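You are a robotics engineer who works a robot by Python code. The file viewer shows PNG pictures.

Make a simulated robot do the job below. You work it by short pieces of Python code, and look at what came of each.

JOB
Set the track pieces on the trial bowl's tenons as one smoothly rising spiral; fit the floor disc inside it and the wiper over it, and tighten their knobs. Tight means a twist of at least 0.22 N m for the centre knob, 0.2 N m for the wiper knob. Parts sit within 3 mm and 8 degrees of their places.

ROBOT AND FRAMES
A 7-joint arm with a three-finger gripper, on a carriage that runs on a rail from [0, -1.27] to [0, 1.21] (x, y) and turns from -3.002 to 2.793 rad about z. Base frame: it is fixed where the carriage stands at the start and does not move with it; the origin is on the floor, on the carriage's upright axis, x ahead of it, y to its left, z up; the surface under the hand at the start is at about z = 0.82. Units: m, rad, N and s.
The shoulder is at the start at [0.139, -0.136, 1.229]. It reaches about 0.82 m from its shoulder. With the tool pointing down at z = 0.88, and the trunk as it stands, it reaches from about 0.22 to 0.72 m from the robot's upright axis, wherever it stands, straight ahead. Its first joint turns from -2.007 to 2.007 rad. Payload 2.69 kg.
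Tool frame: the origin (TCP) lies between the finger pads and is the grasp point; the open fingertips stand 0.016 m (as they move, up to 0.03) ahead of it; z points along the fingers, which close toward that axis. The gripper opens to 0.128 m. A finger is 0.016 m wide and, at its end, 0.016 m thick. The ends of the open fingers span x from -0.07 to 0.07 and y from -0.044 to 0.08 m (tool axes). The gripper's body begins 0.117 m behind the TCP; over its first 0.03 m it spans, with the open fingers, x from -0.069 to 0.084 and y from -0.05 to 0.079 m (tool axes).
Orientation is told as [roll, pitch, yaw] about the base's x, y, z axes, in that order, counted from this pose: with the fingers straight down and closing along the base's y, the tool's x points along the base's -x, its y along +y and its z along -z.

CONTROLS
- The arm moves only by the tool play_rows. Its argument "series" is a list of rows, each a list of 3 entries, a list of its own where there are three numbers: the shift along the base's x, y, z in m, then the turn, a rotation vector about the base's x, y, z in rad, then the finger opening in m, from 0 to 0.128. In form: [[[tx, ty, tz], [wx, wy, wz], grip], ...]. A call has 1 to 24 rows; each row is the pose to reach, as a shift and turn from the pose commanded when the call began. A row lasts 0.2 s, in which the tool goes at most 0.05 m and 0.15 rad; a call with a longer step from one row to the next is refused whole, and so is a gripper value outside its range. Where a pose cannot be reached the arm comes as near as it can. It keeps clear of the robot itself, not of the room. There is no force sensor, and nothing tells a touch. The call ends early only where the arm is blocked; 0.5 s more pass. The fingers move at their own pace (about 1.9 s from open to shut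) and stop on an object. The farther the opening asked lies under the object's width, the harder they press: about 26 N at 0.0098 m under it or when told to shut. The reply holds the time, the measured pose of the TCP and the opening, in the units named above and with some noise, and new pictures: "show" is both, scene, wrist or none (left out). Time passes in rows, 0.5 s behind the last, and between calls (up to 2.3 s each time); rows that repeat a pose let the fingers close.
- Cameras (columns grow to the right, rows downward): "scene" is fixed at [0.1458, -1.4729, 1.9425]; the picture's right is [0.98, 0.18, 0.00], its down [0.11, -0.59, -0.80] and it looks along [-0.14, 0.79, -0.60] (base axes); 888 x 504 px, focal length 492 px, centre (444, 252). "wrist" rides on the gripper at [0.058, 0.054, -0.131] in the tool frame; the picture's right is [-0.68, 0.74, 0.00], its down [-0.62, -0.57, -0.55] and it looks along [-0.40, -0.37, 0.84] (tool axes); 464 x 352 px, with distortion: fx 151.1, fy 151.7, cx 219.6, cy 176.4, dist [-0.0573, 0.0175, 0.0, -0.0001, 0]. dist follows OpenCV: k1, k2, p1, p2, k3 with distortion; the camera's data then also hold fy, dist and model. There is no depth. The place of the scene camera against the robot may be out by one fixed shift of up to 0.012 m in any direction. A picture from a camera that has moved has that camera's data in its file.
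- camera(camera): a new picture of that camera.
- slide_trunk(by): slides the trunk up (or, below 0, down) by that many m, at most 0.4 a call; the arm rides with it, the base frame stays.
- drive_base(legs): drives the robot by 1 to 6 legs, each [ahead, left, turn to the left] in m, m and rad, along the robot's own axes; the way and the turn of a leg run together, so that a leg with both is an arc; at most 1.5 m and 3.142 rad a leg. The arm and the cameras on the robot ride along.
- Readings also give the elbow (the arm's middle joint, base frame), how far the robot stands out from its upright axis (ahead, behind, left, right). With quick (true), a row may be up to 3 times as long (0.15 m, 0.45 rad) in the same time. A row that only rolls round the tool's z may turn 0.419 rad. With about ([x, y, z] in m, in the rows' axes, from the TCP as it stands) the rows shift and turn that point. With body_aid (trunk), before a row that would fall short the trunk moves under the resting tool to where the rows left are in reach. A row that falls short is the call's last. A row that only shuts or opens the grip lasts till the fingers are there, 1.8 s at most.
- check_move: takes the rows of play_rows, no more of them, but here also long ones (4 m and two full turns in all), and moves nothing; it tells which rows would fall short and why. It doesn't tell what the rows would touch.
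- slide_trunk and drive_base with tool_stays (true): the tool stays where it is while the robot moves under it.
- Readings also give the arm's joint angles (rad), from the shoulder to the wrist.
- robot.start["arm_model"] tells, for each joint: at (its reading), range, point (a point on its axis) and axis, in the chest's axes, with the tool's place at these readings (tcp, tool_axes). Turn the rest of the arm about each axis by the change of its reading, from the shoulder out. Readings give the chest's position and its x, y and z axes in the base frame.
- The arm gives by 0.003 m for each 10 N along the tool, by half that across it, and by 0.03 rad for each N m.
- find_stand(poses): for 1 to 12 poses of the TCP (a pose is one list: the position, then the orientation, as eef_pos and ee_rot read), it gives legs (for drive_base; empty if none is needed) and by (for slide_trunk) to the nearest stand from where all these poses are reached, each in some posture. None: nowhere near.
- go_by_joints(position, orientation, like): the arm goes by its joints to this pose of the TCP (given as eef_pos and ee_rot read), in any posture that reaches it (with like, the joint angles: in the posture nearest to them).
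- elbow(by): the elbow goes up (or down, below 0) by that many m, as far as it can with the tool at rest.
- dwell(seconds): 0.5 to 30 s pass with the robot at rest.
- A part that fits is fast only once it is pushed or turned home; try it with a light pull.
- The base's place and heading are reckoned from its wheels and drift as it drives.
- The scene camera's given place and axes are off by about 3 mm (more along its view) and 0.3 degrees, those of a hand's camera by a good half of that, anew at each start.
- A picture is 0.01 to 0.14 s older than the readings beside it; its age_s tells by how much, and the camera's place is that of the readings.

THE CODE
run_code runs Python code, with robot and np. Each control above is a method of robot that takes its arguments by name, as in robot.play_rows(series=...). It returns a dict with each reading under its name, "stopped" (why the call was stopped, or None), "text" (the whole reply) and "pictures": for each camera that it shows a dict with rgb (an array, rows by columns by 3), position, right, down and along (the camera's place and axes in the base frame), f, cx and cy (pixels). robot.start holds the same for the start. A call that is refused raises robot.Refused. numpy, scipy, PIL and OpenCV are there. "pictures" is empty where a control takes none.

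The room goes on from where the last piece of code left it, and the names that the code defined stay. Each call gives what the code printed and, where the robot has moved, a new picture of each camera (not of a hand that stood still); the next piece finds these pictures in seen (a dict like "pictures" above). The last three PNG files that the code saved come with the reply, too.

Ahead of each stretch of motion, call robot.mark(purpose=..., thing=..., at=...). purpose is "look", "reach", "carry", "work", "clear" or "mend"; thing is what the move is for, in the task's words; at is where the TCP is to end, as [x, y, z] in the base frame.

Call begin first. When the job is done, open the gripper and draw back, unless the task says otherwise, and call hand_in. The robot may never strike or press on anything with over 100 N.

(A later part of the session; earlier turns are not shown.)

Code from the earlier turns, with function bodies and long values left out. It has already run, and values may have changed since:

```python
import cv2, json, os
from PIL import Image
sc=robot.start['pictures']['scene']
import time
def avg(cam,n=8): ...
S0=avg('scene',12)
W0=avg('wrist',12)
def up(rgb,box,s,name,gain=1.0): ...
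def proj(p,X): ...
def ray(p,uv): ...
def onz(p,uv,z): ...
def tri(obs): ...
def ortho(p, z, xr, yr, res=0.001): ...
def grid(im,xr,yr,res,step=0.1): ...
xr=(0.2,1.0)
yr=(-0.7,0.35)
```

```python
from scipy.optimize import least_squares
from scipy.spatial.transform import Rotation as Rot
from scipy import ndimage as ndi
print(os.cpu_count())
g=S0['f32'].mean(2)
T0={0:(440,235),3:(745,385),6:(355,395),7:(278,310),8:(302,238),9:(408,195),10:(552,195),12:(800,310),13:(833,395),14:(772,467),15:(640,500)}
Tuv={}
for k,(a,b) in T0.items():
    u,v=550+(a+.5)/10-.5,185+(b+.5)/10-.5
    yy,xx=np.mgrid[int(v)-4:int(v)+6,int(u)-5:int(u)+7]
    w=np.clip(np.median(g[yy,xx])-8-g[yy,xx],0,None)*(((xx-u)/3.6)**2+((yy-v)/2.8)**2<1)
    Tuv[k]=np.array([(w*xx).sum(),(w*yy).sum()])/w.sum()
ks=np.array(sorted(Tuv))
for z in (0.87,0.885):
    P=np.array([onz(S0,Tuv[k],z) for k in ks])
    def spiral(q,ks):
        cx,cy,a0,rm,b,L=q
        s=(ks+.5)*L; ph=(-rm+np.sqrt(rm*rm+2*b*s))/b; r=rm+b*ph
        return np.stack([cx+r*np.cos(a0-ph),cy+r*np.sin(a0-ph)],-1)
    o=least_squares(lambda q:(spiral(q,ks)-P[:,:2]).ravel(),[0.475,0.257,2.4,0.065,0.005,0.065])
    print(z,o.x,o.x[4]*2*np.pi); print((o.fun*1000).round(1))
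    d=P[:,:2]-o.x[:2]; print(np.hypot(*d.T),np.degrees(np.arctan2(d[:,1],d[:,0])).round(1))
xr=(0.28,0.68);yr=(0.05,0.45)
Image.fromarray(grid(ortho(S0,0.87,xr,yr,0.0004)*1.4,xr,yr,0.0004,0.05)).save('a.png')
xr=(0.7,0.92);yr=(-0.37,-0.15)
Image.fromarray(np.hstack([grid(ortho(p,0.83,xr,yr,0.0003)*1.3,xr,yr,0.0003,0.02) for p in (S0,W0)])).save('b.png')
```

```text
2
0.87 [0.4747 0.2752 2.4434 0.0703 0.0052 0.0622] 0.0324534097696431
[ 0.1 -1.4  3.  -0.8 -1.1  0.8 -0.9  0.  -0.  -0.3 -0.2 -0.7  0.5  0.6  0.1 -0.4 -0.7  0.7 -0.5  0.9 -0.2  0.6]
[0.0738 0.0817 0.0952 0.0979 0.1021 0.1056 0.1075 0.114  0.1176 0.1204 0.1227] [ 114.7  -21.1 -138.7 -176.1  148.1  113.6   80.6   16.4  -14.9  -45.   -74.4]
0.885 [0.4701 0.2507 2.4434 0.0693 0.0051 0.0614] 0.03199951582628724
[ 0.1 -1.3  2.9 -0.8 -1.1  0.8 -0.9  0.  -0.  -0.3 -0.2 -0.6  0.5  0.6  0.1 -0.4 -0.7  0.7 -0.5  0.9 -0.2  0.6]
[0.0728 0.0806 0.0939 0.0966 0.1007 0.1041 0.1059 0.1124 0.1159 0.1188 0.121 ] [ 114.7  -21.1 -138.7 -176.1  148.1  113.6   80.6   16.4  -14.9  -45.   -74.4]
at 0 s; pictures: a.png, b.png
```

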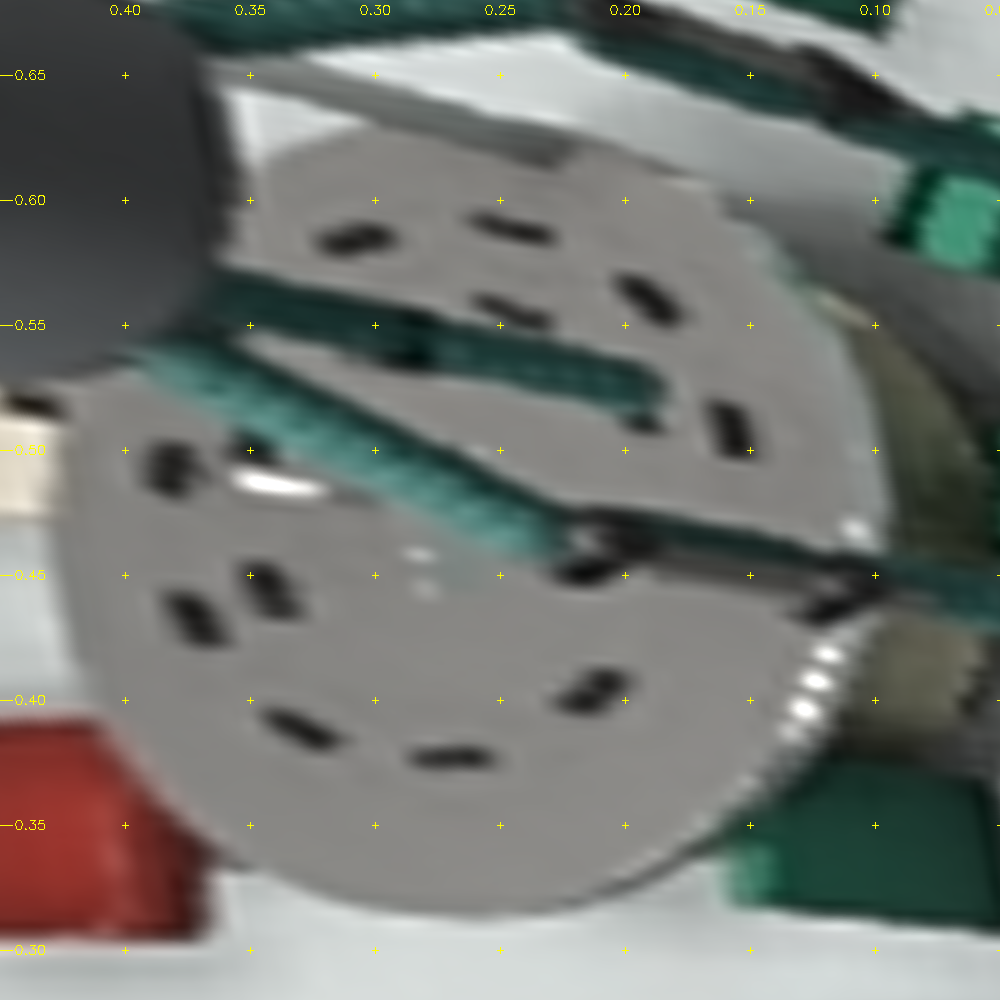

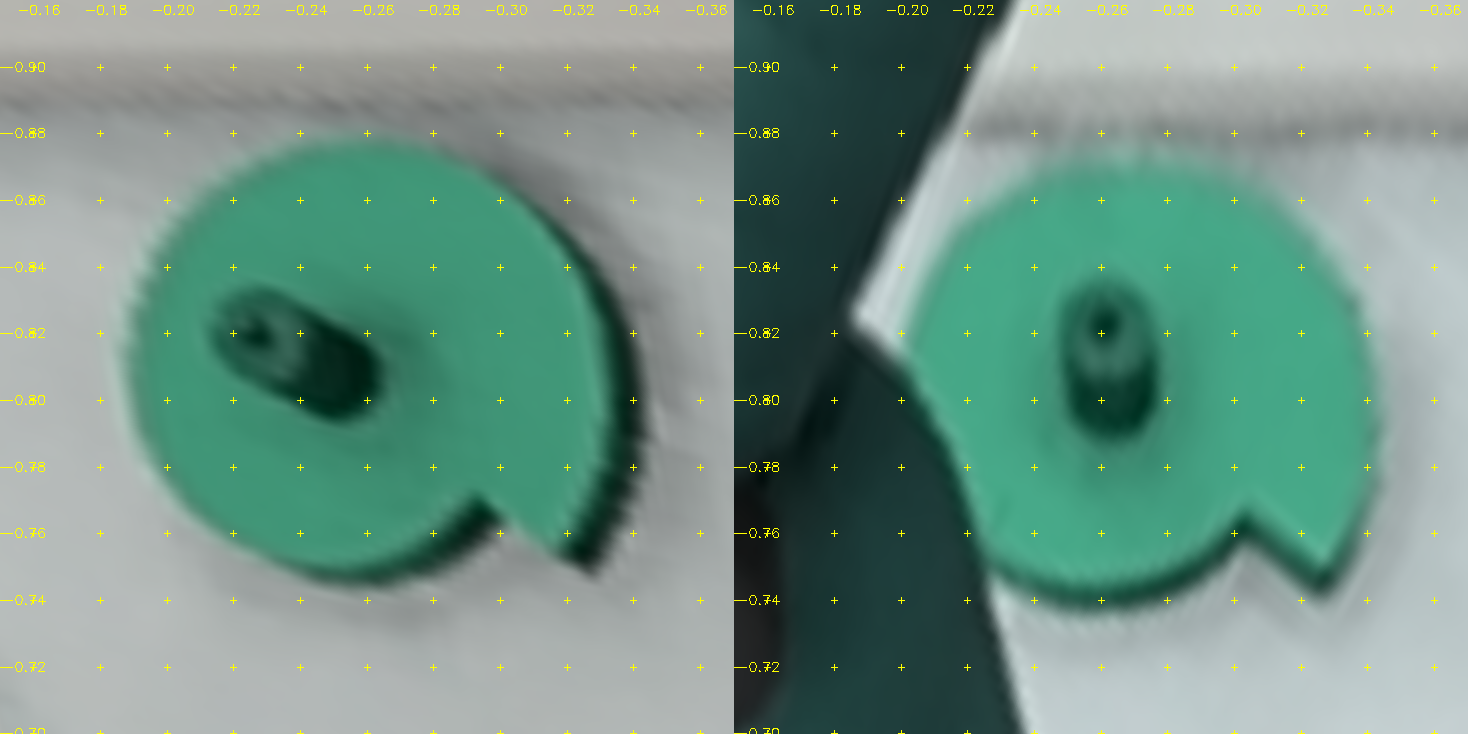

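```python
src=r'''
import numpy as np, cv2
from PIL import Image
from scipy.spatial.transform import Rotation as Rot
def proj(p,X):
    X=np.asarray(X,float); d=X-p['position']
    z=np.maximum(d@p['along'],1e-3); x=d@p['right']/z; y=d@p['down']/z
    if 'dist' in p:
        k1,k2,p1,p2,k3=p['dist']; r2=np.minimum(x*x+y*y,6); s=1+k1*r2+k2*r2*r2+k3*r2**3
        x,y=x*s+2*p1*x*y+p2*(r2+2*x*x), y*s+p1*(r2+2*y*y)+2*p2*x*y
    return np.stack([p['cx']+p['f']*x,p['cy']+p.get('fy',p['f'])*y],-1)
def Rz(a): c,s=np.cos(a),np.sin(a); return np.array([[c,-s,0],[s,c,0],[0,0,1.]])
def rv(w): return Rot.from_rotvec(w).as_matrix()
class Mesh:
    # polygons in drawing order; each: vertices (n,3), outward normal, class
    def __init__(s,polys,sub=0.012):
        V=[];s.idx=[];s.cl=[];N=[];C=[];n=0
        for v,nr,c in polys:
            v=np.asarray(v,float); o=[]
            for a,b in zip(v,np.roll(v,-1,0)):
                m=max(1,int(np.ceil(np.linalg.norm(b-a)/sub))); o.append(a+(b-a)*(np.arange(m)/m)[:,None])
            o=np.vstack(o); V.append(o); s.idx.append((n,n+len(o))); n+=len(o); s.cl.append(c); N.append(nr); C.append(v.mean(0))
        s.V=np.vstack(V); s.N=np.array(N,float); s.C=np.array(C); s.nc=max(s.cl)+1
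def phi_of(G,s): return (-G['rm']+np.sqrt(G['rm']**2+2*G['b']*s))/G['b']
def piece_frame(G,k):
    # in the bowl frame (start of spiral along +x, running clockwise); origin at mid centre line, y toward the bowl's axis
    ph=phi_of(G,(k+.5)*G['L']); r=G['rm']+G['b']*ph
    return np.array([r*np.cos(-ph),r*np.sin(-ph),0]), -ph+np.pi/2
def piece_mesh(G,k,dh=0.,n=8):
    s=np.linspace(k*G['L']+G['gap']/2,(k+1)*G['L']-G['gap']/2,n+1); ph=phi_of(G,s); rc=G['rm']+G['b']*ph
    h=G['h0']+G['dh']*s/G['L']+dh
    o,a=piece_frame(G,k); R=Rz(a)
    def P(r,z): return (np.stack([r*np.cos(-ph),r*np.sin(-ph),z+0*ph],-1)-o)@R
    ri=rc-G['W']/2; ro=rc+G['W']/2; rw=ro-G['tw']; bk=G['bank']
    ib,it,wb,wt,ot,ob=P(ri,0),P(ri,h+bk),P(rw,h),P(rw,h+G['hw']),P(ro,h+G['hw']),P(ro,0)
    up=np.array([0,0,1.]); L=[]
    def side(A,B,sg,c):
        for i in range(n):
            t=A[i+1]-A[i]; L.append(([A[i],A[i+1],B[i+1],B[i]],sg*np.array([t[1],-t[0],0]),c))
    side(ib,it,1,1)
    L.append((np.vstack([it,wb[::-1]]),up,0))
    side(wb,wt,1,5); side(ob,ot,-1,2)
    for i,sg,c in((0,1,3),(n,-1,4)):
        t=ob[i]-ib[i]; L.append(([ib[i],it[i],wb[i],wt[i],ot[i],ob[i]],sg*np.array([-t[1],t[0],0]),c))
    L.append((np.vstack([wt,ot[::-1]]),up,0))
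    m=Mesh(L); m.fb={5:1}; return m
def prism(xy,z0,z1,c0=0,cs=1,xy1=None):
    # xy counter-clockwise
    xy=np.asarray(xy,float); xy1=xy if xy1 is None else np.asarray(xy1,float); L=[]; n=len(xy)
    for i in range(n):
        j=(i+1)%n; q=np.array([[*xy[i],z0],[*xy[j],z0],[*xy1[j],z1],[*xy1[i],z1]])
        L.append((q,np.cross(q[1]-q[0],q[3]-q[0]),cs if np.isscalar(cs) else cs[i]))
    L.append((np.c_[xy1,np.full(n,z1)],[0,0,1.],c0)); return L
def circ(r,n=24,c=(0,0)): a=np.arange(n)*2*np.pi/n; return np.c_[c[0]+r*np.cos(a),c[1]+r*np.sin(a)]
def draw(lab,p,ob,box,ss,base):
    m,R,t=ob; uv=proj(p,m.V@R.T+t); cl=(p['position']-t)@R
    vis=((cl-m.C)*m.N).sum(1)>0
    q=np.round(np.clip(((uv-[box[0],box[1]]+.5)*ss-.5),-3e4,3e4)*16).astype(np.int32)
    for (a,b),c,v in zip(m.idx,m.cl,vis):
        if v: cv2.fillPoly(lab,[q[a:b]],int(base+c),cv2.LINE_8,4)
def order(p,obs):
    return sorted(range(len(obs)),key=lambda i:(getattr(obs[i][0],'layer',0),-np.linalg.norm((obs[i][2]-p['position'])[:2])))
def bbox(p,obs,pad=6):
    uv=np.vstack([proj(p,m.V@R.T+t) for m,R,t in obs]); H,W=p['rgb'].shape[:2]
    return [int(max(0,uv[:,0].min()-pad)),int(max(0,uv[:,1].min()-pad)),int(min(W,uv[:,0].max()+pad+1)),int(min(H,uv[:,1].max()+pad+1))]
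def labels(p,obs,box,ss,od=None):
    lab=np.zeros(((box[3]-box[1])*ss,(box[2]-box[0])*ss),np.uint8); bases=np.cumsum([1]+[o[0].nc for o in obs])
    for i in (od if od is not None else order(p,obs)): draw(lab,p,obs[i],box,ss,bases[i])
    return lab,bases
def cover(lab,c,ss,sg):
    a=cv2.resize((lab==c).astype(np.float32),None,fx=1/ss,fy=1/ss,interpolation=cv2.INTER_AREA)
    return cv2.GaussianBlur(a,(0,0),sg)
class View:
    # render-and-compare on one patch; the first na objects are the ones fitted
    def __init__(s,p,obs,na,blur=0.,pad=6,band=3,csig=3.):
        s.ok=False; box=s.box=bbox(p,obs[:na],pad+int(2*blur))
        if box[2]-box[0]<8 or box[3]-box[1]<8: return
        s.keep=list(range(na))
        for i in range(na,len(obs)):
            b=bbox(p,[obs[i]],0)
            if b[0]<box[2] and b[2]>box[0] and b[1]<box[3] and b[3]>box[1]: s.keep.append(i)
        obs=[obs[i] for i in s.keep]; s.rest=obs[na:]; s.na=na
        area=(box[2]-box[0])*(box[3]-box[1]); s.ss=ss=8 if area<5000 else (5 if area<25000 else 4)
        s.od=order(p,obs); lab,bases=labels(p,obs,box,ss,s.od); s.lab=lab
        I=p['f32'][box[1]:box[3],box[0]:box[2]].astype(np.float32)
        ok=(p['mask'][box[1]:box[3],box[0]:box[2]] if 'mask' in p else np.ones(I.shape[:2])).astype(np.float32)
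        sg0=p.get('psf',0.55); s.sg=np.hypot(sg0,blur)
        cs=[c for c in np.nonzero(np.bincount(lab.ravel()))[0]]
        nC=bases[-1]; C=np.zeros((nC,)+I.shape,np.float32); A={}; conf={}
        for c in cs:
            a=A[c]=cover(lab,c,ss,np.hypot(sg0,.6*blur)); w=(a**10*ok).astype(np.float32)
            conf[c]=w.sum(); mean=(I*w[...,None]).sum((0,1))/(w.sum()+1e-30)
            n1=cv2.GaussianBlur(I*w[...,None],(0,0),csig); d1=cv2.GaussianBlur(w,(0,0),csig)
            n2=cv2.GaussianBlur(I*w[...,None],(0,0),3*csig); d2=cv2.GaussianBlur(w,(0,0),3*csig)
            e=1e-4*w.max()+1e-30
            C[c]=(n1+.03*n2+e*mean)/(d1+.03*d2+e)[...,None]
        for i,o in enumerate(obs):
            sides=[c for c in range(bases[i]+1,bases[i+1]) if c in conf]
            best=max(sides,key=lambda c:conf[c]) if sides else None
            for c in range(bases[i],bases[i+1]):
                if conf.get(c,0)<0.6:
                    if c>bases[i] and best is not None and conf[best]>=0.6: C[c]=C[best]
                    elif c>bases[i] and bases[i] in conf: C[c]=C[bases[i]]*0.42
                    elif c not in conf: C[c]=C[cs[0]]
        s.C=C; s.I=cv2.GaussianBlur(I,(0,0),blur) if blur>0 else I
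        # pixels near the edges of the fitted objects
        own=(lab>0)&(lab<bases[na]); l2=np.where(own,lab,0)
        e=cv2.morphologyEx(l2,cv2.MORPH_GRADIENT,np.ones((3,3),np.uint8))>0
        e=cv2.resize(e.astype(np.float32),None,fx=1/ss,fy=1/ss,interpolation=cv2.INTER_AREA)>0
        k=2*int(band-1+1.5*blur)+1
        s.sel=(cv2.dilate(e.astype(np.uint8),cv2.getStructuringElement(cv2.MORPH_ELLIPSE,(k,k)))>0)&(ok>0)
        H,W=I.shape[:2]; s.pix=(np.arange(H*ss)[:,None]//ss)*W+(np.arange(W*ss)[None,:]//ss); s.Cf=C.reshape(nC,-1,3)
        M=np.zeros_like(I)
        for c in cs: M+=cv2.resize((lab==c).astype(np.float32),None,fx=1/ss,fy=1/ss,interpolation=cv2.INTER_AREA)[...,None]*C[c]
        s.M=M; s.ok=s.sel.sum()>10
        s.r=(cv2.GaussianBlur(M,(0,0),s.sg)-s.I)[s.sel]
    def delta(s,p,obs):
        lab,_=labels(p,list(obs[:s.na])+s.rest,s.box,s.ss,s.od)
        ch=np.flatnonzero(lab!=s.lab); px=s.pix.ravel()[ch]
        d=s.Cf[lab.ravel()[ch],px]-s.Cf[s.lab.ravel()[ch],px]; n=s.I.shape[0]*s.I.shape[1]
        D=np.stack([np.bincount(px,d[:,c],n) for c in range(3)],-1).reshape(s.I.shape).astype(np.float32)/s.ss**2
        return cv2.GaussianBlur(D,(0,0),s.sg)[s.sel]
def fit(fn,x0,step,blurs=(1.5,1.5,1,1,.5,0,0,0),prior=None,sig=14.,verbose=False,xp=None,**kw):
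    # fn(x,full) -> list of (picture, objects, na); gauss-newton with robust weights
    x=np.array(x0,float); step=np.array(step,float); xp=x.copy() if xp is None else np.array(xp,float); n=len(x)
    for bl in blurs:
        Vs=[View(p,o,na,bl,**kw) for p,o,na in fn(x,True)]
        Js=[np.zeros((v.r.size,n)) if v.ok else None for v in Vs]
        for j in range(n):
            for sgn in(1,-1):
                y=x.copy(); y[j]+=sgn*step[j]
                for v,J,(p,o,na) in zip(Vs,Js,fn(y,False)):
                    if v.ok: J[:,j]+=sgn*v.delta(p,o).ravel()/2
        H=np.zeros((n,n)); g=np.zeros(n); rms=[]
        for v,J in zip(Vs,Js):
            if not v.ok: rms.append(0); continue
            e=np.sqrt((v.r**2).mean(1)); w=np.repeat(1/(1+(e/(sig*(1+bl)))**2),3)/(3*4*sig**2)
            H+=J.T@(J*w[:,None]); g+=J.T@(w*v.r.ravel()); rms.append(np.sqrt((e**2).mean()))
        if prior is not None:
            w=(step/np.array(prior))**2; H+=np.diag(w); g+=w*(x-xp)/step
        d=-np.linalg.solve(H+1e-3*np.eye(n),g); x+=np.clip(d*1.2,-8,8)*step
        if verbose: print(bl,x,np.round(rms,1))
    return x,np.sqrt(np.diag(np.linalg.inv(H+1e-6*np.eye(n))))*step,np.round(rms,1)
def overlay(p,obs,box,s,gain=1.3,col=(255,40,40)):
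    I=p['f32'][box[1]:box[3],box[0]:box[2]].astype(np.float32)
    im=np.clip(cv2.resize(I,None,fx=s,fy=s,interpolation=cv2.INTER_CUBIC)*gain,0,255)
    if 'mask' in p:
        m=cv2.resize(p['mask'][box[1]:box[3],box[0]:box[2]].astype(np.uint8),None,fx=s,fy=s,interpolation=cv2.INTER_NEAREST)
        im[m==0]=im[m==0]*.8+np.array([25,0,50])
    if obs:
        lab=np.zeros(im.shape[:2],np.int32); bases=np.cumsum([1]+[o[0].nc for o in obs])
        for i in order(p,obs): draw(lab,p,obs[i],box,s,bases[i])
        e=np.zeros(lab.shape,bool); e[:,1:]|=lab[:,1:]!=lab[:,:-1]; e[1:]|=lab[1:]!=lab[:-1]
        im[e]=im[e]*.3+.7*np.array(col)
    return np.clip(im,0,255).astype(np.uint8)
def save(im,name): Image.fromarray(np.ascontiguousarray(im)).save(name)
'''
open('vis.py','w').write(src); exec(src)
G=dict(rm=0.070,b=0.032/2/np.pi,L=0.062,gap=0.001,W=0.031,tw=0.003,hw=0.010,h0=0.010,dh=0.0052,bank=0.0)
ZT=0.82
# x, y, direction toward the centre of curvature (deg), guessed rank
init={'A':(0.527,-0.218,10,0),'B':(0.640,-0.232,145+60,1),'C':(0.640,-0.010,-70,2),'D':(0.500,0.075,0,3),'E':(0.535,-0.325,-90,5),'F':(0.608,0.080,-125,6),
'G':(0.720,0.190,-160,4),'H':(0.440,-0.083,175,7),'I':(0.325,-0.115,178,8),'J':(0.297,-0.250,90,9),'K':(0.590,-0.115,180,10),'L':(0.312,-0.340,-25,11),
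'M':(0.432,-0.280,180,12),'N':(0.352,0.133,90,13),'O':(0.632,-0.328,10,14),'P':(0.402,-0.170,95,15)}
init['B']=(0.640,-0.232,-150,1); init['D']=(0.495,0.075,90,3)
PC={n:np.array([x,y,np.radians(a-90),k]) for n,(x,y,a,k) in init.items()}
def pob(q,G_=None): return (piece_mesh(G_ or G,q[3]),Rz(q[2]),np.array([q[0],q[1],ZT]))
def shifted(p,d,w=(0,0,0)):
    q=dict(p); R=rv(w); q['position']=p['position']+d
    for k in('right','down','along'): q[k]=R@p[k]
    return q
S=shifted(S0,[-0.003,-0.009,0])
obs=[pob(q) for q in PC.values()]
save(overlay(S,obs,(535,225,695,355),8),'a.png'); save(overlay(W0,obs,(170,0,464,180),5),'b.png')
```

```text
at 0 s; pictures: a.png, b.png
```

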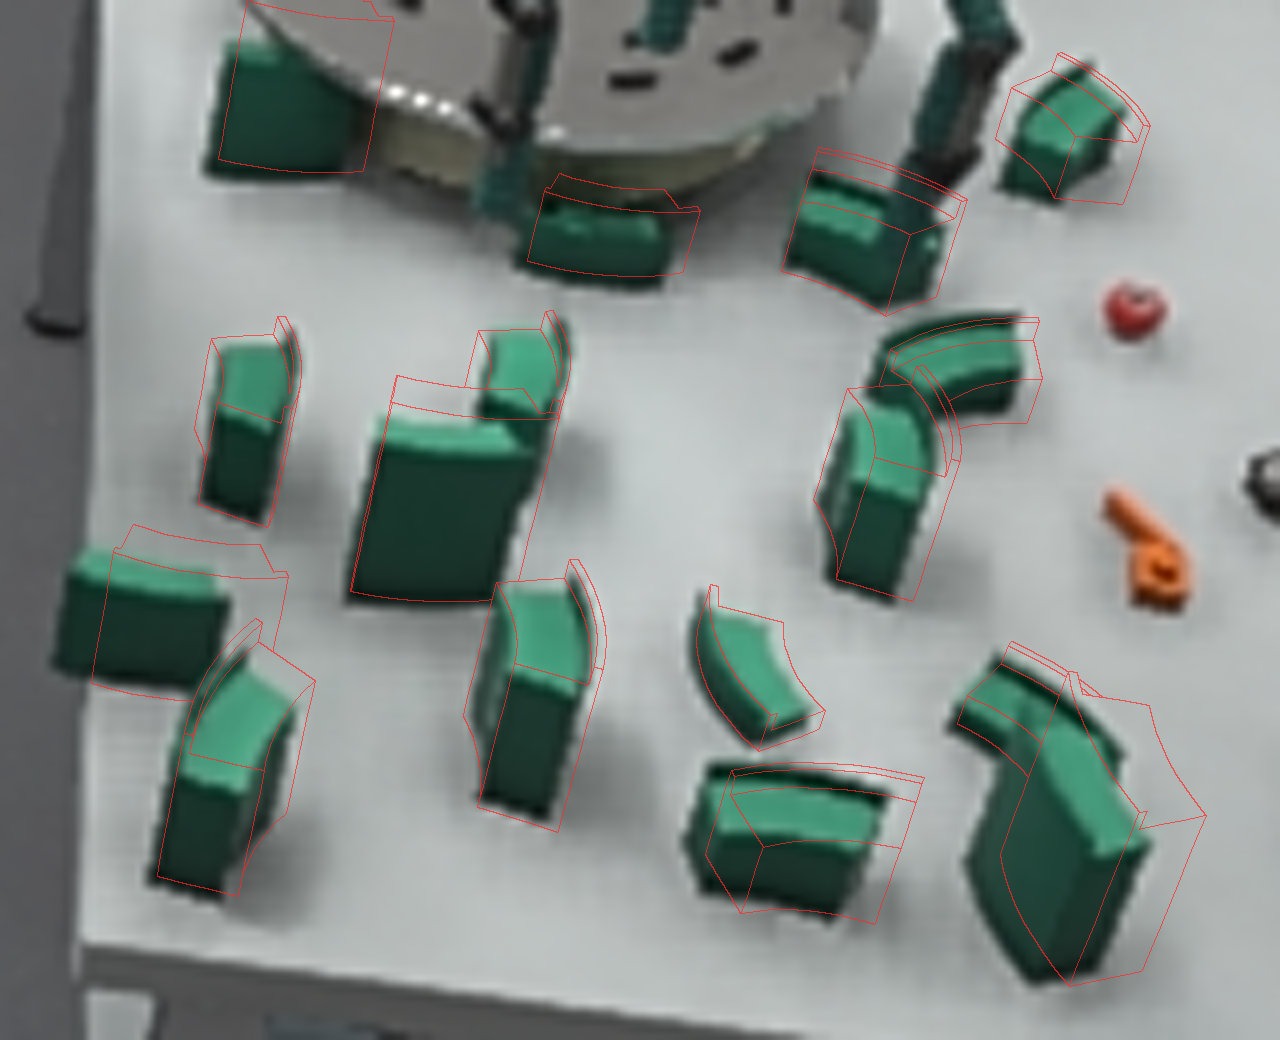

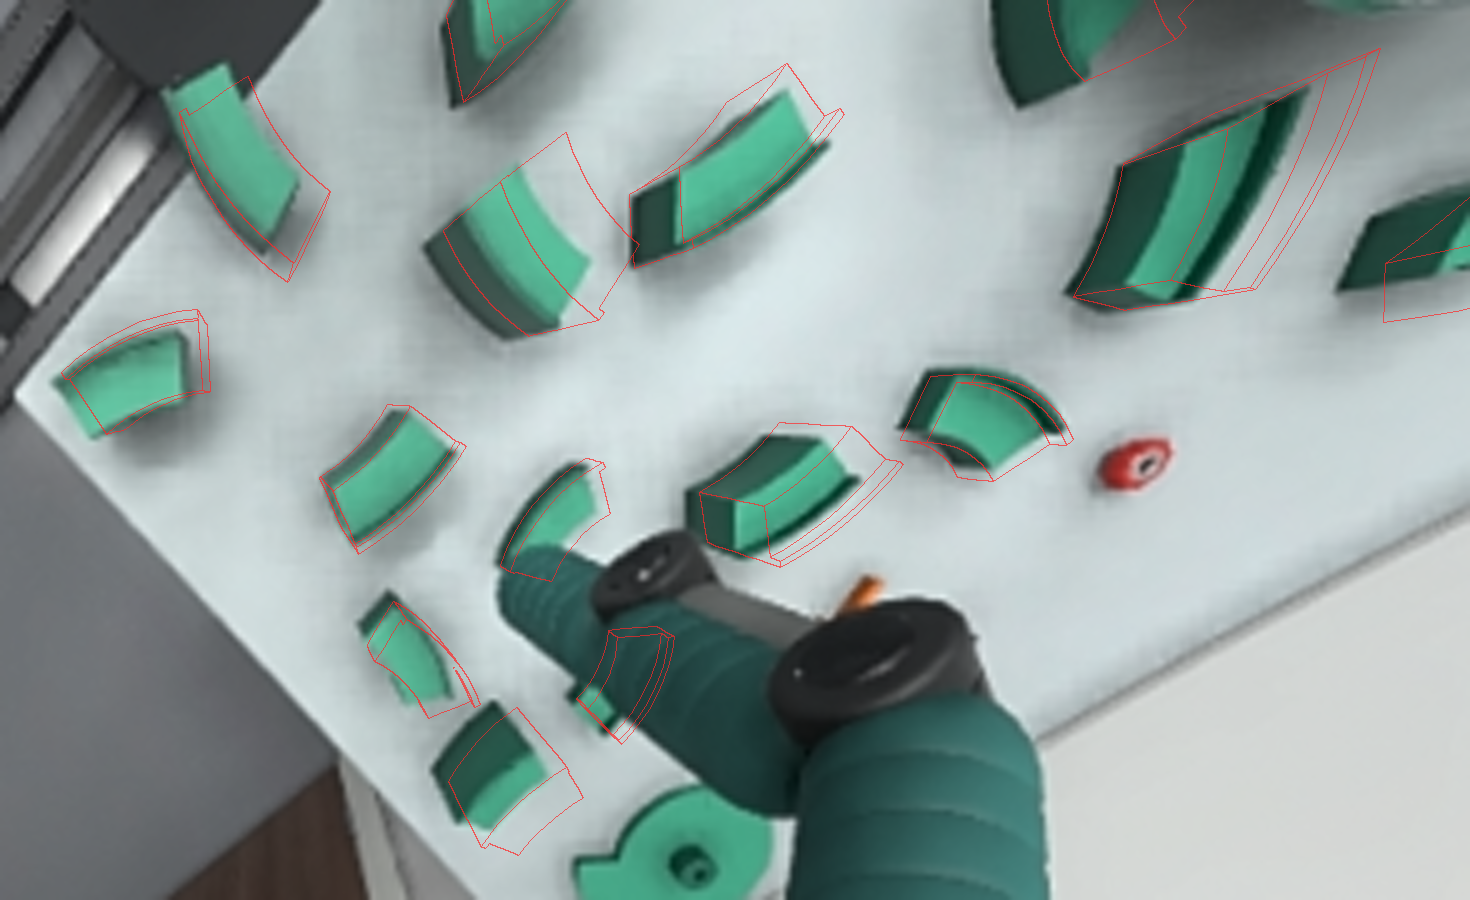

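```python
def polymask(shape,polys):
    m=np.ones(shape[:2],np.uint8)
    for pl in polys: cv2.fillPoly(m,[np.round(np.array(pl)).astype(np.int32)],0)
    return m
W0['mask']=polymask((352,464),[np.array([(800,350),(815,322),(860,322),(900,312),(940,325),(1000,360),(1070,355),(1140,440),(1180,1056),(900,1056),(960,500),(900,462)])/3.])
S0['mask']=polymask((504,888),[np.array([(430,660),(460,380),(560,380),(530,690),(470,700)])/10.+[550,185],np.array([(940,730),(950,600),(1040,420),(1130,440),(1030,700),(990,745)])/10.+[550,185],
   np.array([(170,430),(300,540),(350,430)])/10.+[550,185]])
G.update(rm=0.068,b=0.030/2/np.pi,L=0.060,W=0.029,hw=0.008,h0=0.009,dh=0.0046)
PC['G'][2]=np.radians(-170+30-90); PC['G'][:2]=(0.713,0.192); PC['G'][2]=np.radians(-55-90)
PC['J'][0]=0.285; PC['D'][1]=0.068; PC['N'][:2]=(0.347,0.125); PC['O'][:2]=(0.622,-0.328); PC['E'][0]=0.528;PC['K'][0]=0.583
def fit_piece(n,pics,blurs=(1.5,1.5,1,1,.5,.5,0,0,0),fixk=False,**kw):
    rest=[pob(q) for m,q in PC.items() if m!=n]; q0=PC[n].copy(); m0=piece_mesh(G,q0[3])
    def fn(x,full):
        o=(m0,Rz(x[2]),np.array([x[0],x[1],ZT])) if fixk else pob(x)
        return [(p,[o]+rest,1) for p in pics]
    nn=3 if fixk else 4
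    x,sd,r=fit(fn,q0[:nn],[.0007,.0007,.03,.2][:nn],blurs=blurs,**kw); PC[n][:nn]=x; return x,sd,r
t0=time.time()
S=shifted(S0,[-0.001,-0.009,0])
for it in range(2):
  for n in PC:
    x,sd,r=fit_piece(n,[S,W0])
    if it: print(n,x,sd,r)
print(time.time()-t0)
obs=[pob(q) for q in PC.values()]
save(overlay(S,obs,(535,225,695,355),8),'a.png'); save(overlay(W0,obs,(170,0,464,180),5),'b.png')
```

```text
A [ 0.5232 -0.2232 -1.3509  1.2419] [0.0002 0.0004 0.0138 0.1485] [14.2  6.7]
B [ 0.6351 -0.2383 -4.1953  1.6889] [0.0004 0.0005 0.0174 0.1308] [ 7.9 17.4]
C [ 0.6328 -0.0122 -2.7854  3.6809] [0.0003 0.0003 0.0066 0.1031] [16.1 10. ]
D [ 0.4873  0.0548 -0.076  10.6713] [0.0003 0.0002 0.0155 0.2616] [17.6  6.4]
E [ 0.5242 -0.3271 -3.3084  6.3239] [0.0003 0.0003 0.0119 0.0963] [12.3  9.6]
F [ 0.6059  0.0747 -3.8397  6.7628] [0.0002 0.0002 0.0071 0.0605] [18.5 16.8]
G [ 0.7103  0.1749 -2.2829  5.1996] [0.0003 0.0003 0.01   0.0897] [15.9  6.8]
H [ 0.4431 -0.087   1.3661  8.3871] [0.0002 0.0004 0.0061 0.1556] [12.1 10.1]
I [ 0.3279 -0.1222  1.4199  9.2532] [0.0002 0.0003 0.0102 0.1816] [12.2  6.6]
J [ 0.2833 -0.2516 -0.0537  7.9487] [0.0003 0.0003 0.0128 0.155 ] [14.8 10.1]
K [ 0.5853 -0.1257  1.4426  9.8156] [0.0003 0.0003 0.0093 0.1287] [16.4  9.9]
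L [ 0.3094 -0.3493 -2.0247 11.6323] [0.0002 0.0003 0.0084 0.162 ] [11.1 10.5]
M [ 0.4326 -0.2811  1.5077 12.8396] [0.0002 0.0003 0.0095 0.1757] [11.1  9.8]
N [ 0.3439  0.1187  0.1073 10.6891] [0.0007 0.0008 0.0334 0.3271] [8.5 0. ]
O [ 0.6181 -0.3346 -1.3952 13.5731] [0.0002 0.0003 0.0113 0.1434] [ 8.4 11.9]
P [ 0.3975 -0.183   0.1173 15.2729] [0.0002 0.0002 0.0097 0.129 ] [13.2  7.4]
38.49127793312073
at 0 s; pictures: a.png, b.png
```

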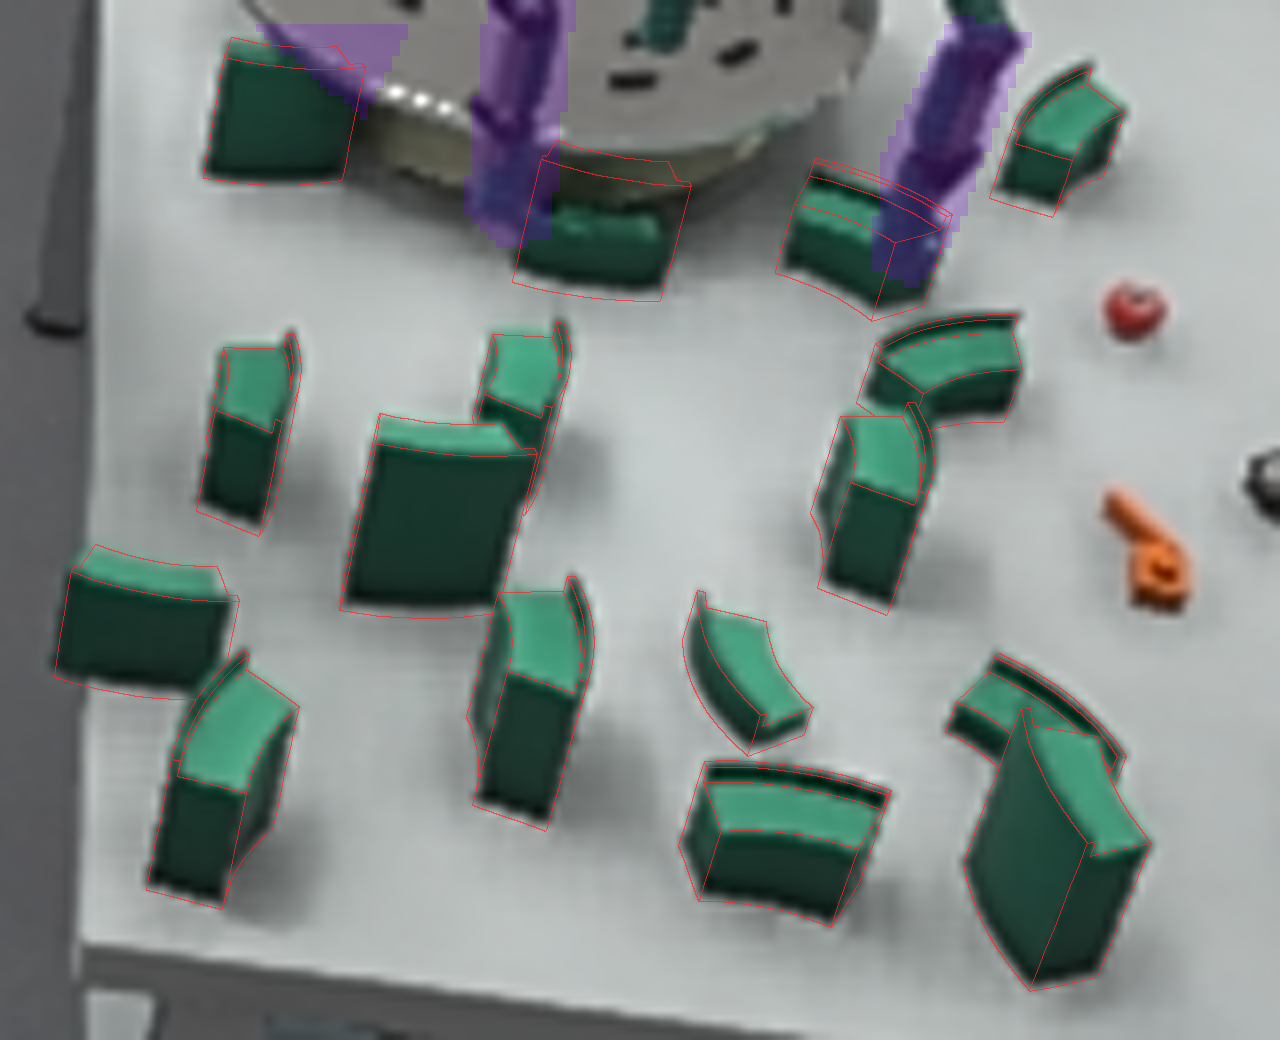

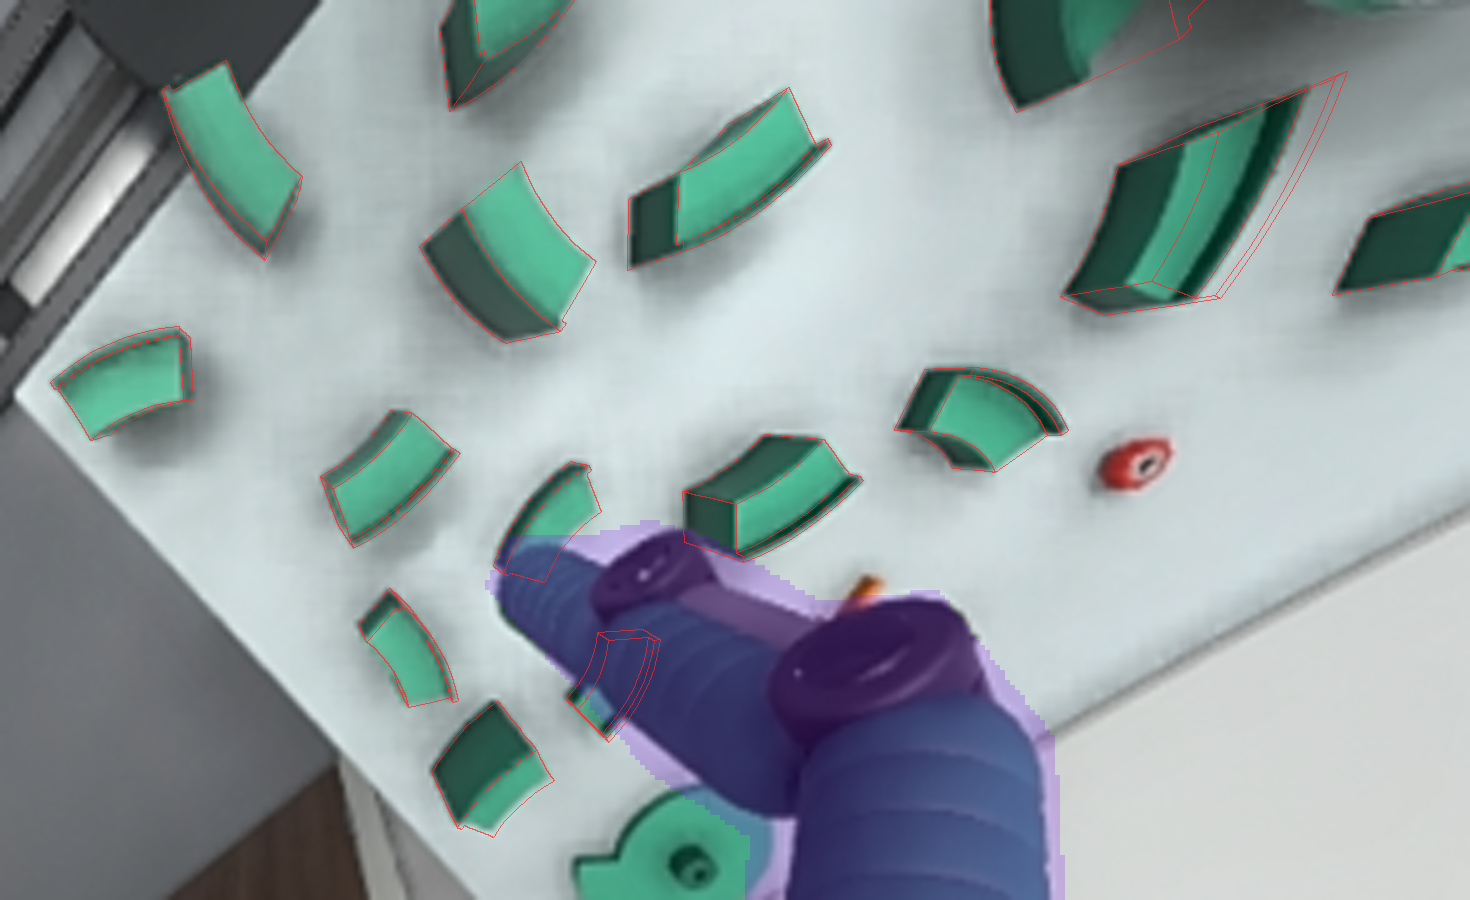

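```python
src2=r'''
def bundle(blocks,P,steps,blurs=(1,.5,0,0),priors={},sig=14.,verbose=False,**kw):
    # blocks: (fn(P,full)->(picture,objects,na), keys); P: dict of scalars; priors: key->(mean,sd)
    keys=[k for k in steps if any(k in b[1] for b in blocks) or k in priors]; ix={k:i for i,k in enumerate(keys)}; n=len(keys)
    for bl in blurs:
        H=np.zeros((n,n)); g=np.zeros(n); rms=[]
        for fn,ks in blocks:
            p,o,na=fn(P,True); v=View(p,o,na,bl,**kw)
            if not v.ok: rms.append(0); continue
            ks=[k for k in ks if k in ix]; J=np.zeros((v.r.size,len(ks)))
            for j,k in enumerate(ks):
                for sgn in(1,-1):
                    Q=dict(P); Q[k]+=sgn*steps[k]; p,o,na=fn(Q,False); J[:,j]+=sgn*v.delta(p,o).ravel()/2
            e=np.sqrt((v.r**2).mean(1)); w=np.repeat(1/(1+(e/(sig*(1+bl)))**2),3)/(3*4*sig**2)
            ii=[ix[k] for k in ks]; H[np.ix_(ii,ii)]+=J.T@(J*w[:,None]); g[ii]+=J.T@(w*v.r.ravel()); rms.append(np.sqrt((e**2).mean()))
        for k,(m,sd) in priors.items():
            if k in ix: w=(steps[k]/sd)**2; H[ix[k],ix[k]]+=w; g[ix[k]]+=w*(P[k]-m)/steps[k]
        d=-np.linalg.solve(H+1e-3*np.eye(n),g)*1.2; d/=max(1,np.abs(d).max()/8)
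        for k in keys: P[k]+=d[ix[k]]*steps[k]
        if verbose: print(bl,'maxstep',np.abs(d).max().round(2),'rms',np.mean([r for r in rms if r]).round(2))
    sd=np.sqrt(np.diag(np.linalg.inv(H+1e-6*np.eye(n))))
    return {k:sd[ix[k]]*steps[k] for k in keys},np.round(rms,1)
_mc={}
def pmesh(G,k):
    key=(k,)+tuple(G[q] for q in GK)
    if key not in _mc:
        if len(_mc)>3000: _mc.clear()
        _mc[key]=piece_mesh(G,k)
    return _mc[key]
GK=['rm','b','L','gap','W','tw','hw','h0','dh','bank']
'''
exec(src2)
PC['D'][:]=(0.487,0.060,-0.05,2.5); PC['F'][3]=5
P=dict(G); P.update(ZT=0.822,sx=-0.001,sy=-0.009,sz=0.,swx=0.,swy=0.,swz=0.)
steps=dict(L=.0008,W=.0008,hw=.001,tw=.0006,ZT=.001,sx=.001,sy=.001,sz=.001,swx=.0007,swy=.0007,swz=.0007)
for n,q in PC.items():
    for j,(c,st) in enumerate(zip('xyak',(.0007,.0007,.03,.2))): P[n+c]=q[j]; steps[n+c]=st
def pobP(P,n): return (pmesh(P,P[n+'k']),Rz(P[n+'a']),np.array([P[n+'x'],P[n+'y'],P['ZT']]))
def scam(P,p=None): return shifted(p or S0,[P['sx'],P['sy'],P['sz']],[P['swx'],P['swy'],P['swz']])
def blk(n,camf,ck,others):
    def fn(P,full): return camf(P),[pobP(P,n)]+([pobP(P,m) for m in others if m!=n] if full else []),1
    return fn,[n+c for c in 'xyak']+['L','W','hw','tw','ZT','h0','dh','bank']+ck
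SK=['sx','sy','sz','swx','swy','swz']
names=[n for n in PC]
blocks=[blk(n,scam,SK,names) for n in names if n not in 'DN']+[blk(n,lambda P:W0,[],names) for n in names if n not in 'DN']
pri=dict(sx=(0,.008),sy=(0,.008),sz=(0,.008),swx=(0,.005),swy=(0,.005),swz=(0,.005))
t0=time.time()
sd,r=bundle(blocks,P,steps,blurs=(1,1,.5,.5,0,0,0),priors=pri,verbose=True); print(time.time()-t0,r)
print({k:round(P[k],4) for k in list(steps)[:11]})
for n in sorted(names,key=lambda n:P[n+'k']): print(n,np.array([P[n+c] for c in 'xyak']))
obs=[pobP(P,n) for n in names]
save(overlay(scam(P),obs,(535,225,695,355),8),'a.png'); save(overlay(W0,obs,(170,0,464,180),5),'b.png')
up(W0['f32'],(350,0,464,40),12,'c.png',1.6)
```

```text
1 maxstep 5.46 rms 8.17
1 maxstep 2.61 rms 5.92
0.5 maxstep 1.24 rms 7.56
0.5 maxstep 2.04 rms 7.28
0 maxstep 0.52 rms 8.05
0 maxstep 0.63 rms 8.01
0 maxstep 0.58 rms 8.03
18.445247650146484 [ 7.1  7.   9.2  9.4  6.7  9.4 11.5  9.6  8.   8.3  8.1  7.4  6.3  8.8  6.5  7.1  7.9  8.8  5.9  6.6  8.7  6.1 10.1  7.8 10.4  9.4  6.3  6.2]
{'L': np.float64(0.0593), 'W': np.float64(0.0291), 'hw': np.float64(0.0103), 'tw': np.float64(0.0022), 'ZT': np.float64(0.8189), 'sx': np.float64(0.0024), 'sy': np.float64(-0.0042), 'sz': np.float64(-0.009), 'swx': np.float64(0.0004), 'swy': np.float64(0.0006), 'swz': np.float64(0.0014)}
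A [ 0.5232 -0.2226 -1.3723  0.5201]
B [ 0.6327 -0.2394 -4.1809  0.9944]
D [ 0.487  0.06  -0.05   2.5  ]
C [ 0.6335 -0.0116 -2.792   3.1699]
F [ 0.6063  0.0756 -3.8477  4.0631]
G [ 0.7106  0.1758 -2.2723  5.0788]
E [ 0.5239 -0.328  -3.3233  5.6276]
J [ 0.2822 -0.2511 -0.0563  6.9848]
H [ 0.4433 -0.0858  1.3725  7.9806]
I [ 0.3279 -0.122   1.4204  8.6042]
K [ 0.5851 -0.1251  1.4335  9.6055]
N [ 0.3439  0.1187  0.1073 10.6891]
L [ 0.3095 -0.3498 -2.0245 11.2084]
M [ 0.4324 -0.281   1.5052 12.1508]
O [ 0.6166 -0.3348 -1.3976 13.3918]
P [ 0.3976 -0.1822  0.1145 14.3106]
at 0 s; pictures: a.png, b.png, c.png
```

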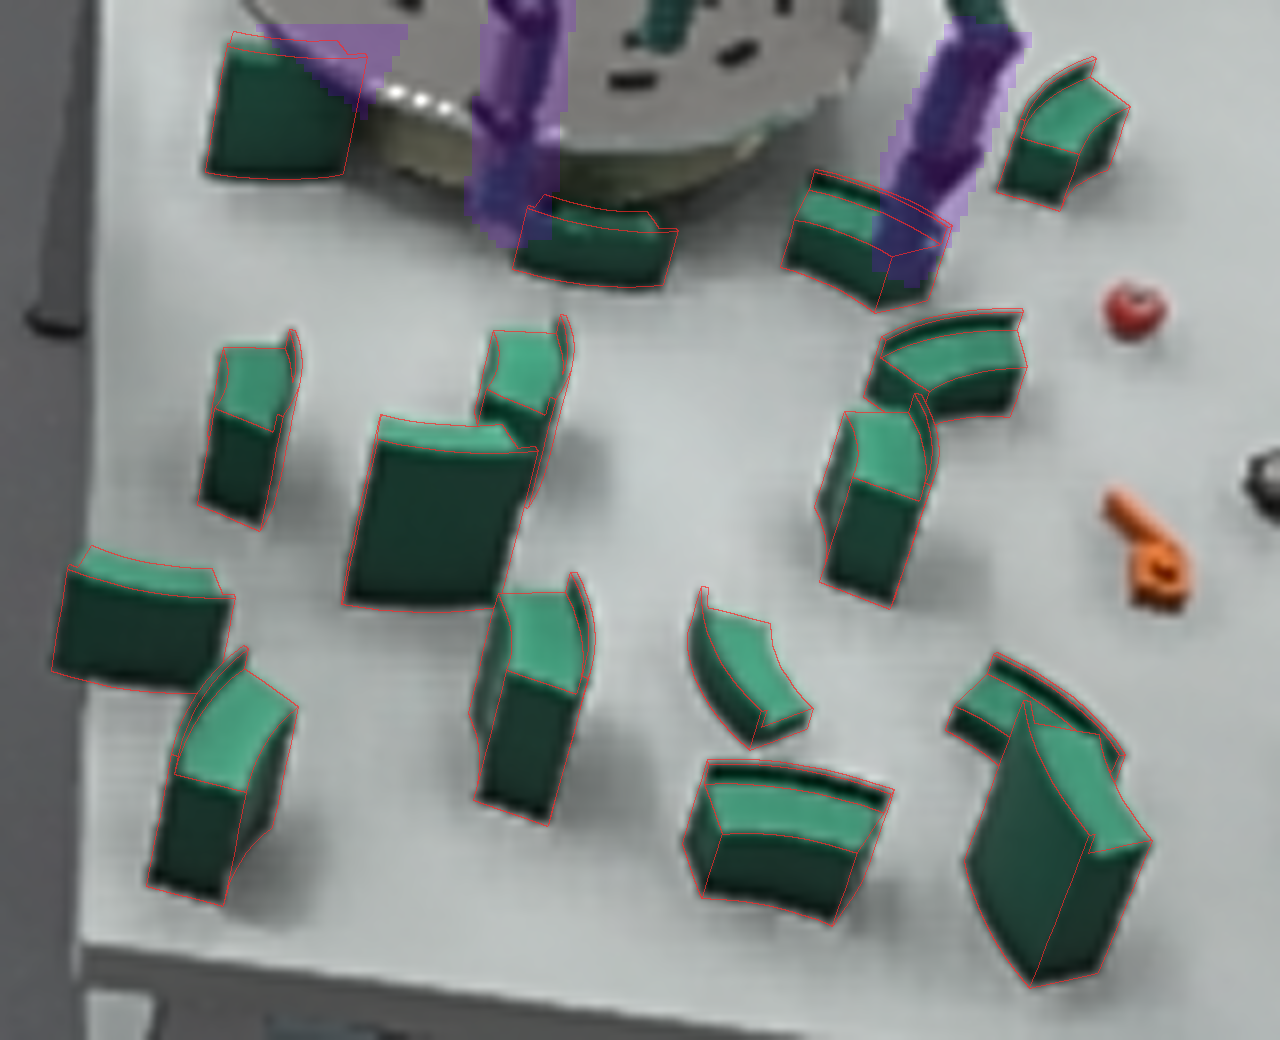

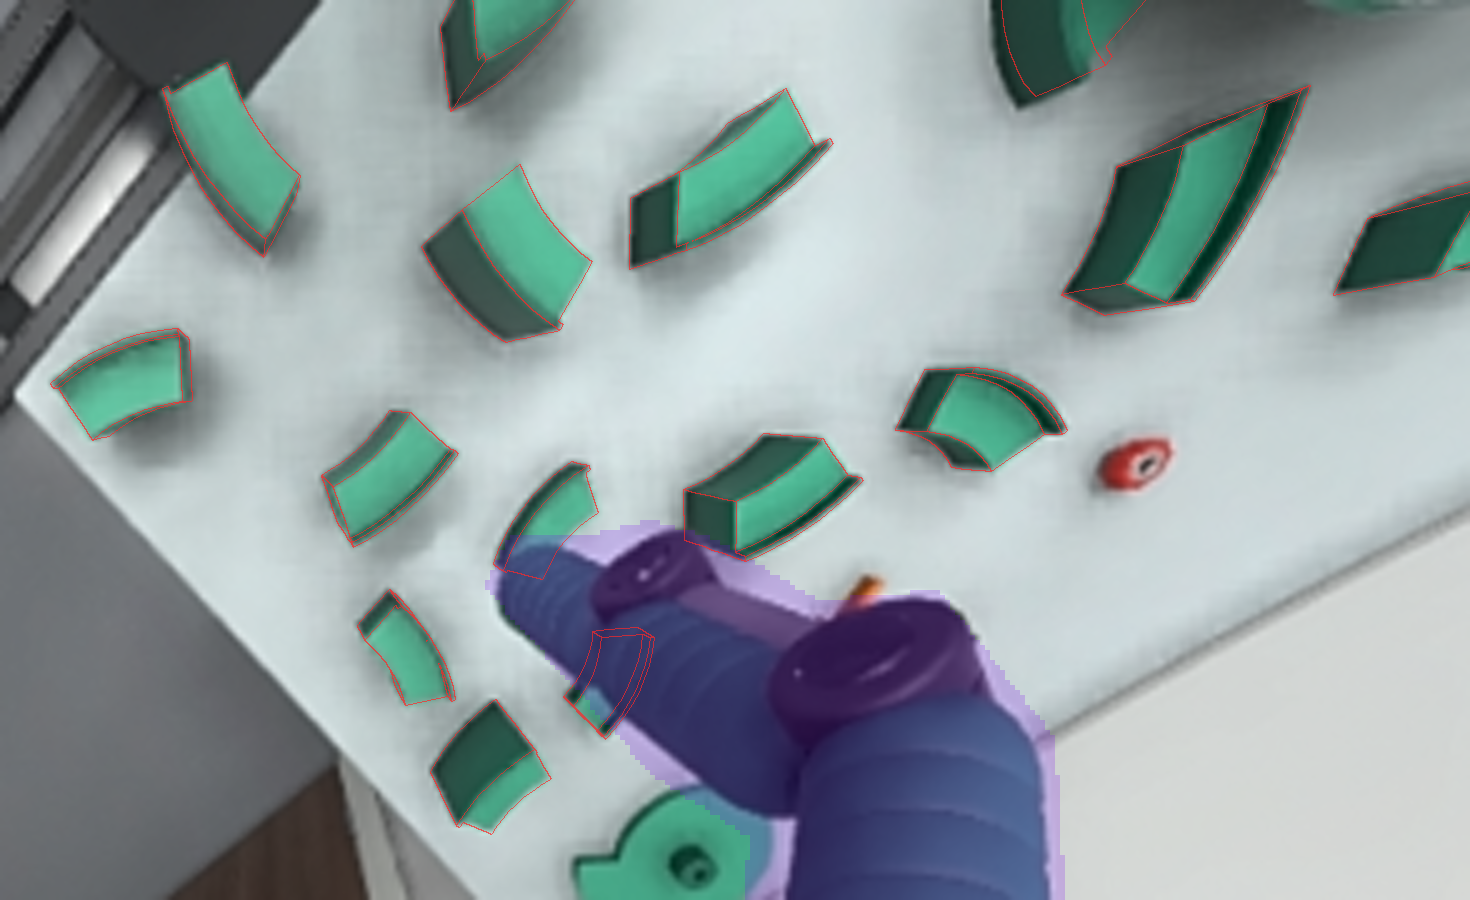

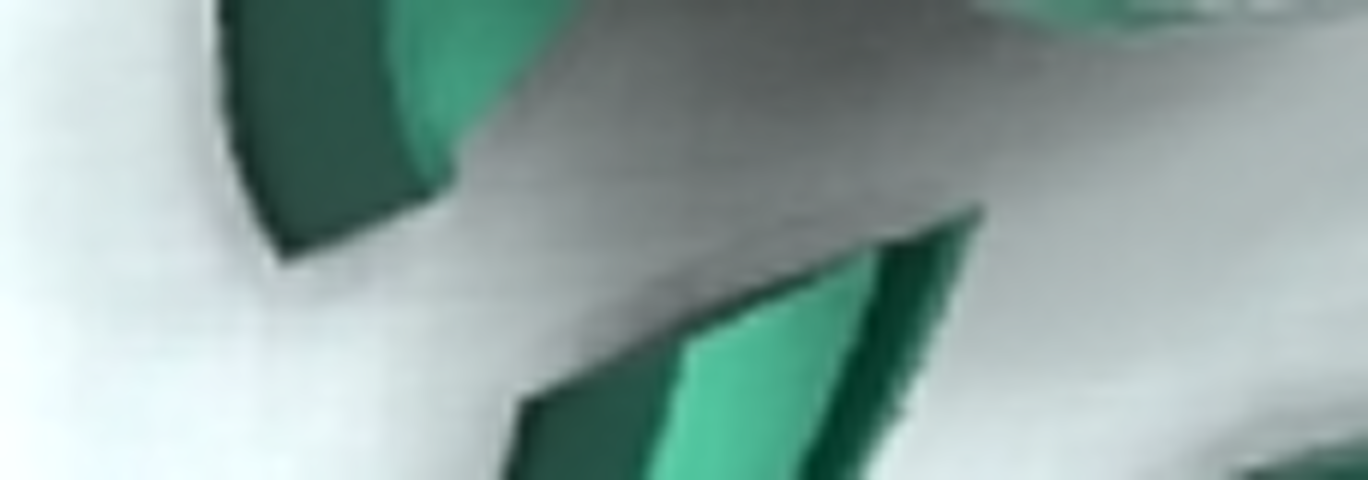

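```python
rank=dict(A=0,B=1,D=2,C=3,F=4,G=5,E=6,J=7,H=8,I=9,K=10,N=11,L=12,M=13,O=14,P=15)
for n in names: P[n+'k']=rank[n]; steps.pop(n+'k',None)
steps.update(h0=.001,dh=.0001,bank=.001); P['h0']=0.0105;P['dh']=0.0043
blocks=[blk(n,scam,SK,names) for n in names]+[blk(n,lambda P:W0,[],names) for n in names if n not in 'N']
sd,r=bundle(blocks,P,steps,blurs=(1,.5,.5,0,0,0),priors=pri); print(r)
print({k:round(float(P[k]),4) for k in GK+SK+['ZT']})
for n in sorted(names,key=lambda n:P[n+'k']): print(n,np.array([P[n+c] for c in 'xyak']))
S=scam(P)
rim=np.array([(122,300),(160,220),(260,160),(420,130),(560,142),(945,400),(925,340),(900,505),(760,575),(600,590),(400,558),(300,518),(200,440),(145,380)])/10.+[550-.45,185-.45]
for z in(0.87,0.88,0.89,0.90,0.91,0.92):
    X=onz(S,rim,z)[:,:2]; o=least_squares(lambda q:np.hypot(*(X-q[:2]).T)-q[2],[.47,.24,.16])
    w=onz(W0,np.array([(350+1140/12,38/12-.5),(350+1050/12,22/12-.5),(350+1300/12,25/12-.5)]),z)[:,:2]
    Pt=np.array([onz(S,Tuv[k],z+.004) for k in ks]); o2=least_squares(lambda q:(spiral(q,ks)-Pt[:,:2]).ravel(),[0.475,0.257,2.4,0.065,0.005,0.065])
    print(z,o.x,np.hypot(*(w-o.x[:2]).T)-o.x[2],o2.x)
for nm,pose in dict(disc=[0.805,-0.262,0.86],black=[0.772,-0.055,0.85],red=[0.728,0.055,0.85],wiper=[0.71,-0.115,0.85],G=[0.71,0.176,0.86],B=[0.633,-0.24,0.85],O=[0.617,-0.335,0.89]).items():
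    print(nm,robot.find_stand(poses=[pose+[0,0,0]])['text'])
```

```text
[ 7.2  7.8  9.3  9.7 10.5  6.6  8.7 10.9  9.4  7.8  8.3  8.6  8.   8.6  6.5  8.3  6.9  7.7  7.8  5.9  9.   5.7  7.1  9.2  5.9 10.5  7.6 10.4  9.1  6.3  6.4]
{'rm': 0.068, 'b': 0.0048, 'L': 0.0593, 'gap': 0.001, 'W': 0.0291, 'tw': 0.0023, 'hw': 0.0103, 'h0': 0.0107, 'dh': 0.0042, 'bank': 0.0001, 'sx': 0.0023, 'sy': -0.003, 'sz': -0.0099, 'swx': 0.0002, 'swy': 0.0, 'swz': 0.0016, 'ZT': 0.819}
A [ 0.5233 -0.2225 -1.37    0.    ]
B [ 0.6324 -0.2401 -4.1798  1.    ]
D [ 0.4876  0.0554 -0.1128  2.    ]
C [ 0.6335 -0.0115 -2.7911  3.    ]
F [ 0.6063  0.0756 -3.8454  4.    ]
G [ 0.7105  0.1758 -2.2709  5.    ]
E [ 0.5235 -0.3284 -3.3136  6.    ]
J [ 0.2821 -0.2508 -0.0523  7.    ]
H [ 0.4434 -0.0856  1.3711  8.    ]
I [ 0.3279 -0.1221  1.4202  9.    ]
K [ 0.5851 -0.1251  1.4338 10.    ]
N [ 0.3431  0.1132  0.1089 11.    ]
L [ 0.3097 -0.3498 -2.0221 12.    ]
M [ 0.4323 -0.2811  1.5068 13.    ]
O [ 0.6167 -0.3348 -1.3975 14.    ]
P [ 0.3977 -0.182   0.1112 15.    ]
0.87 [0.47   0.244  0.1614] [0.0101 0.0106 0.0089] [0.4701 0.2509 2.4449 0.0695 0.0051 0.0615]
0.88 [0.467  0.2278 0.1599] [0.0051 0.0053 0.0043] [0.4671 0.2346 2.4449 0.0688 0.0051 0.0609]
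0.89 [0.464  0.2116 0.1584] [ 0.0001  0.0001 -0.0003] [0.4641 0.2183 2.4449 0.0681 0.005  0.0603]
0.9 [0.461  0.1954 0.1569] [-0.0048 -0.0051 -0.0048] [0.461  0.202  2.4449 0.0675 0.005  0.0597]
0.91 [0.4579 0.1792 0.1554] [-0.0097 -0.0103 -0.0093] [0.458  0.1857 2.4449 0.0668 0.0049 0.0591]
0.92 [0.4549 0.1631 0.1538] [-0.0145 -0.0154 -0.0136] [0.4549 0.1694 2.4449 0.0662 0.0049 0.0586]
disc legs: None
by: None
black legs: None
by: None
red legs: None
by: None
wiper legs: None
by: None
G legs: None
by: None
B legs: [[0.0, -0.1501, 0.0], [0.0, 0.0, 0.524]]
by: -0.1
O legs: [[0.0, -0.2249, 0.0], [0.0, 0.0, 0.524]]
by: 0.0
at 0 s; pictures: scene, wrist
```

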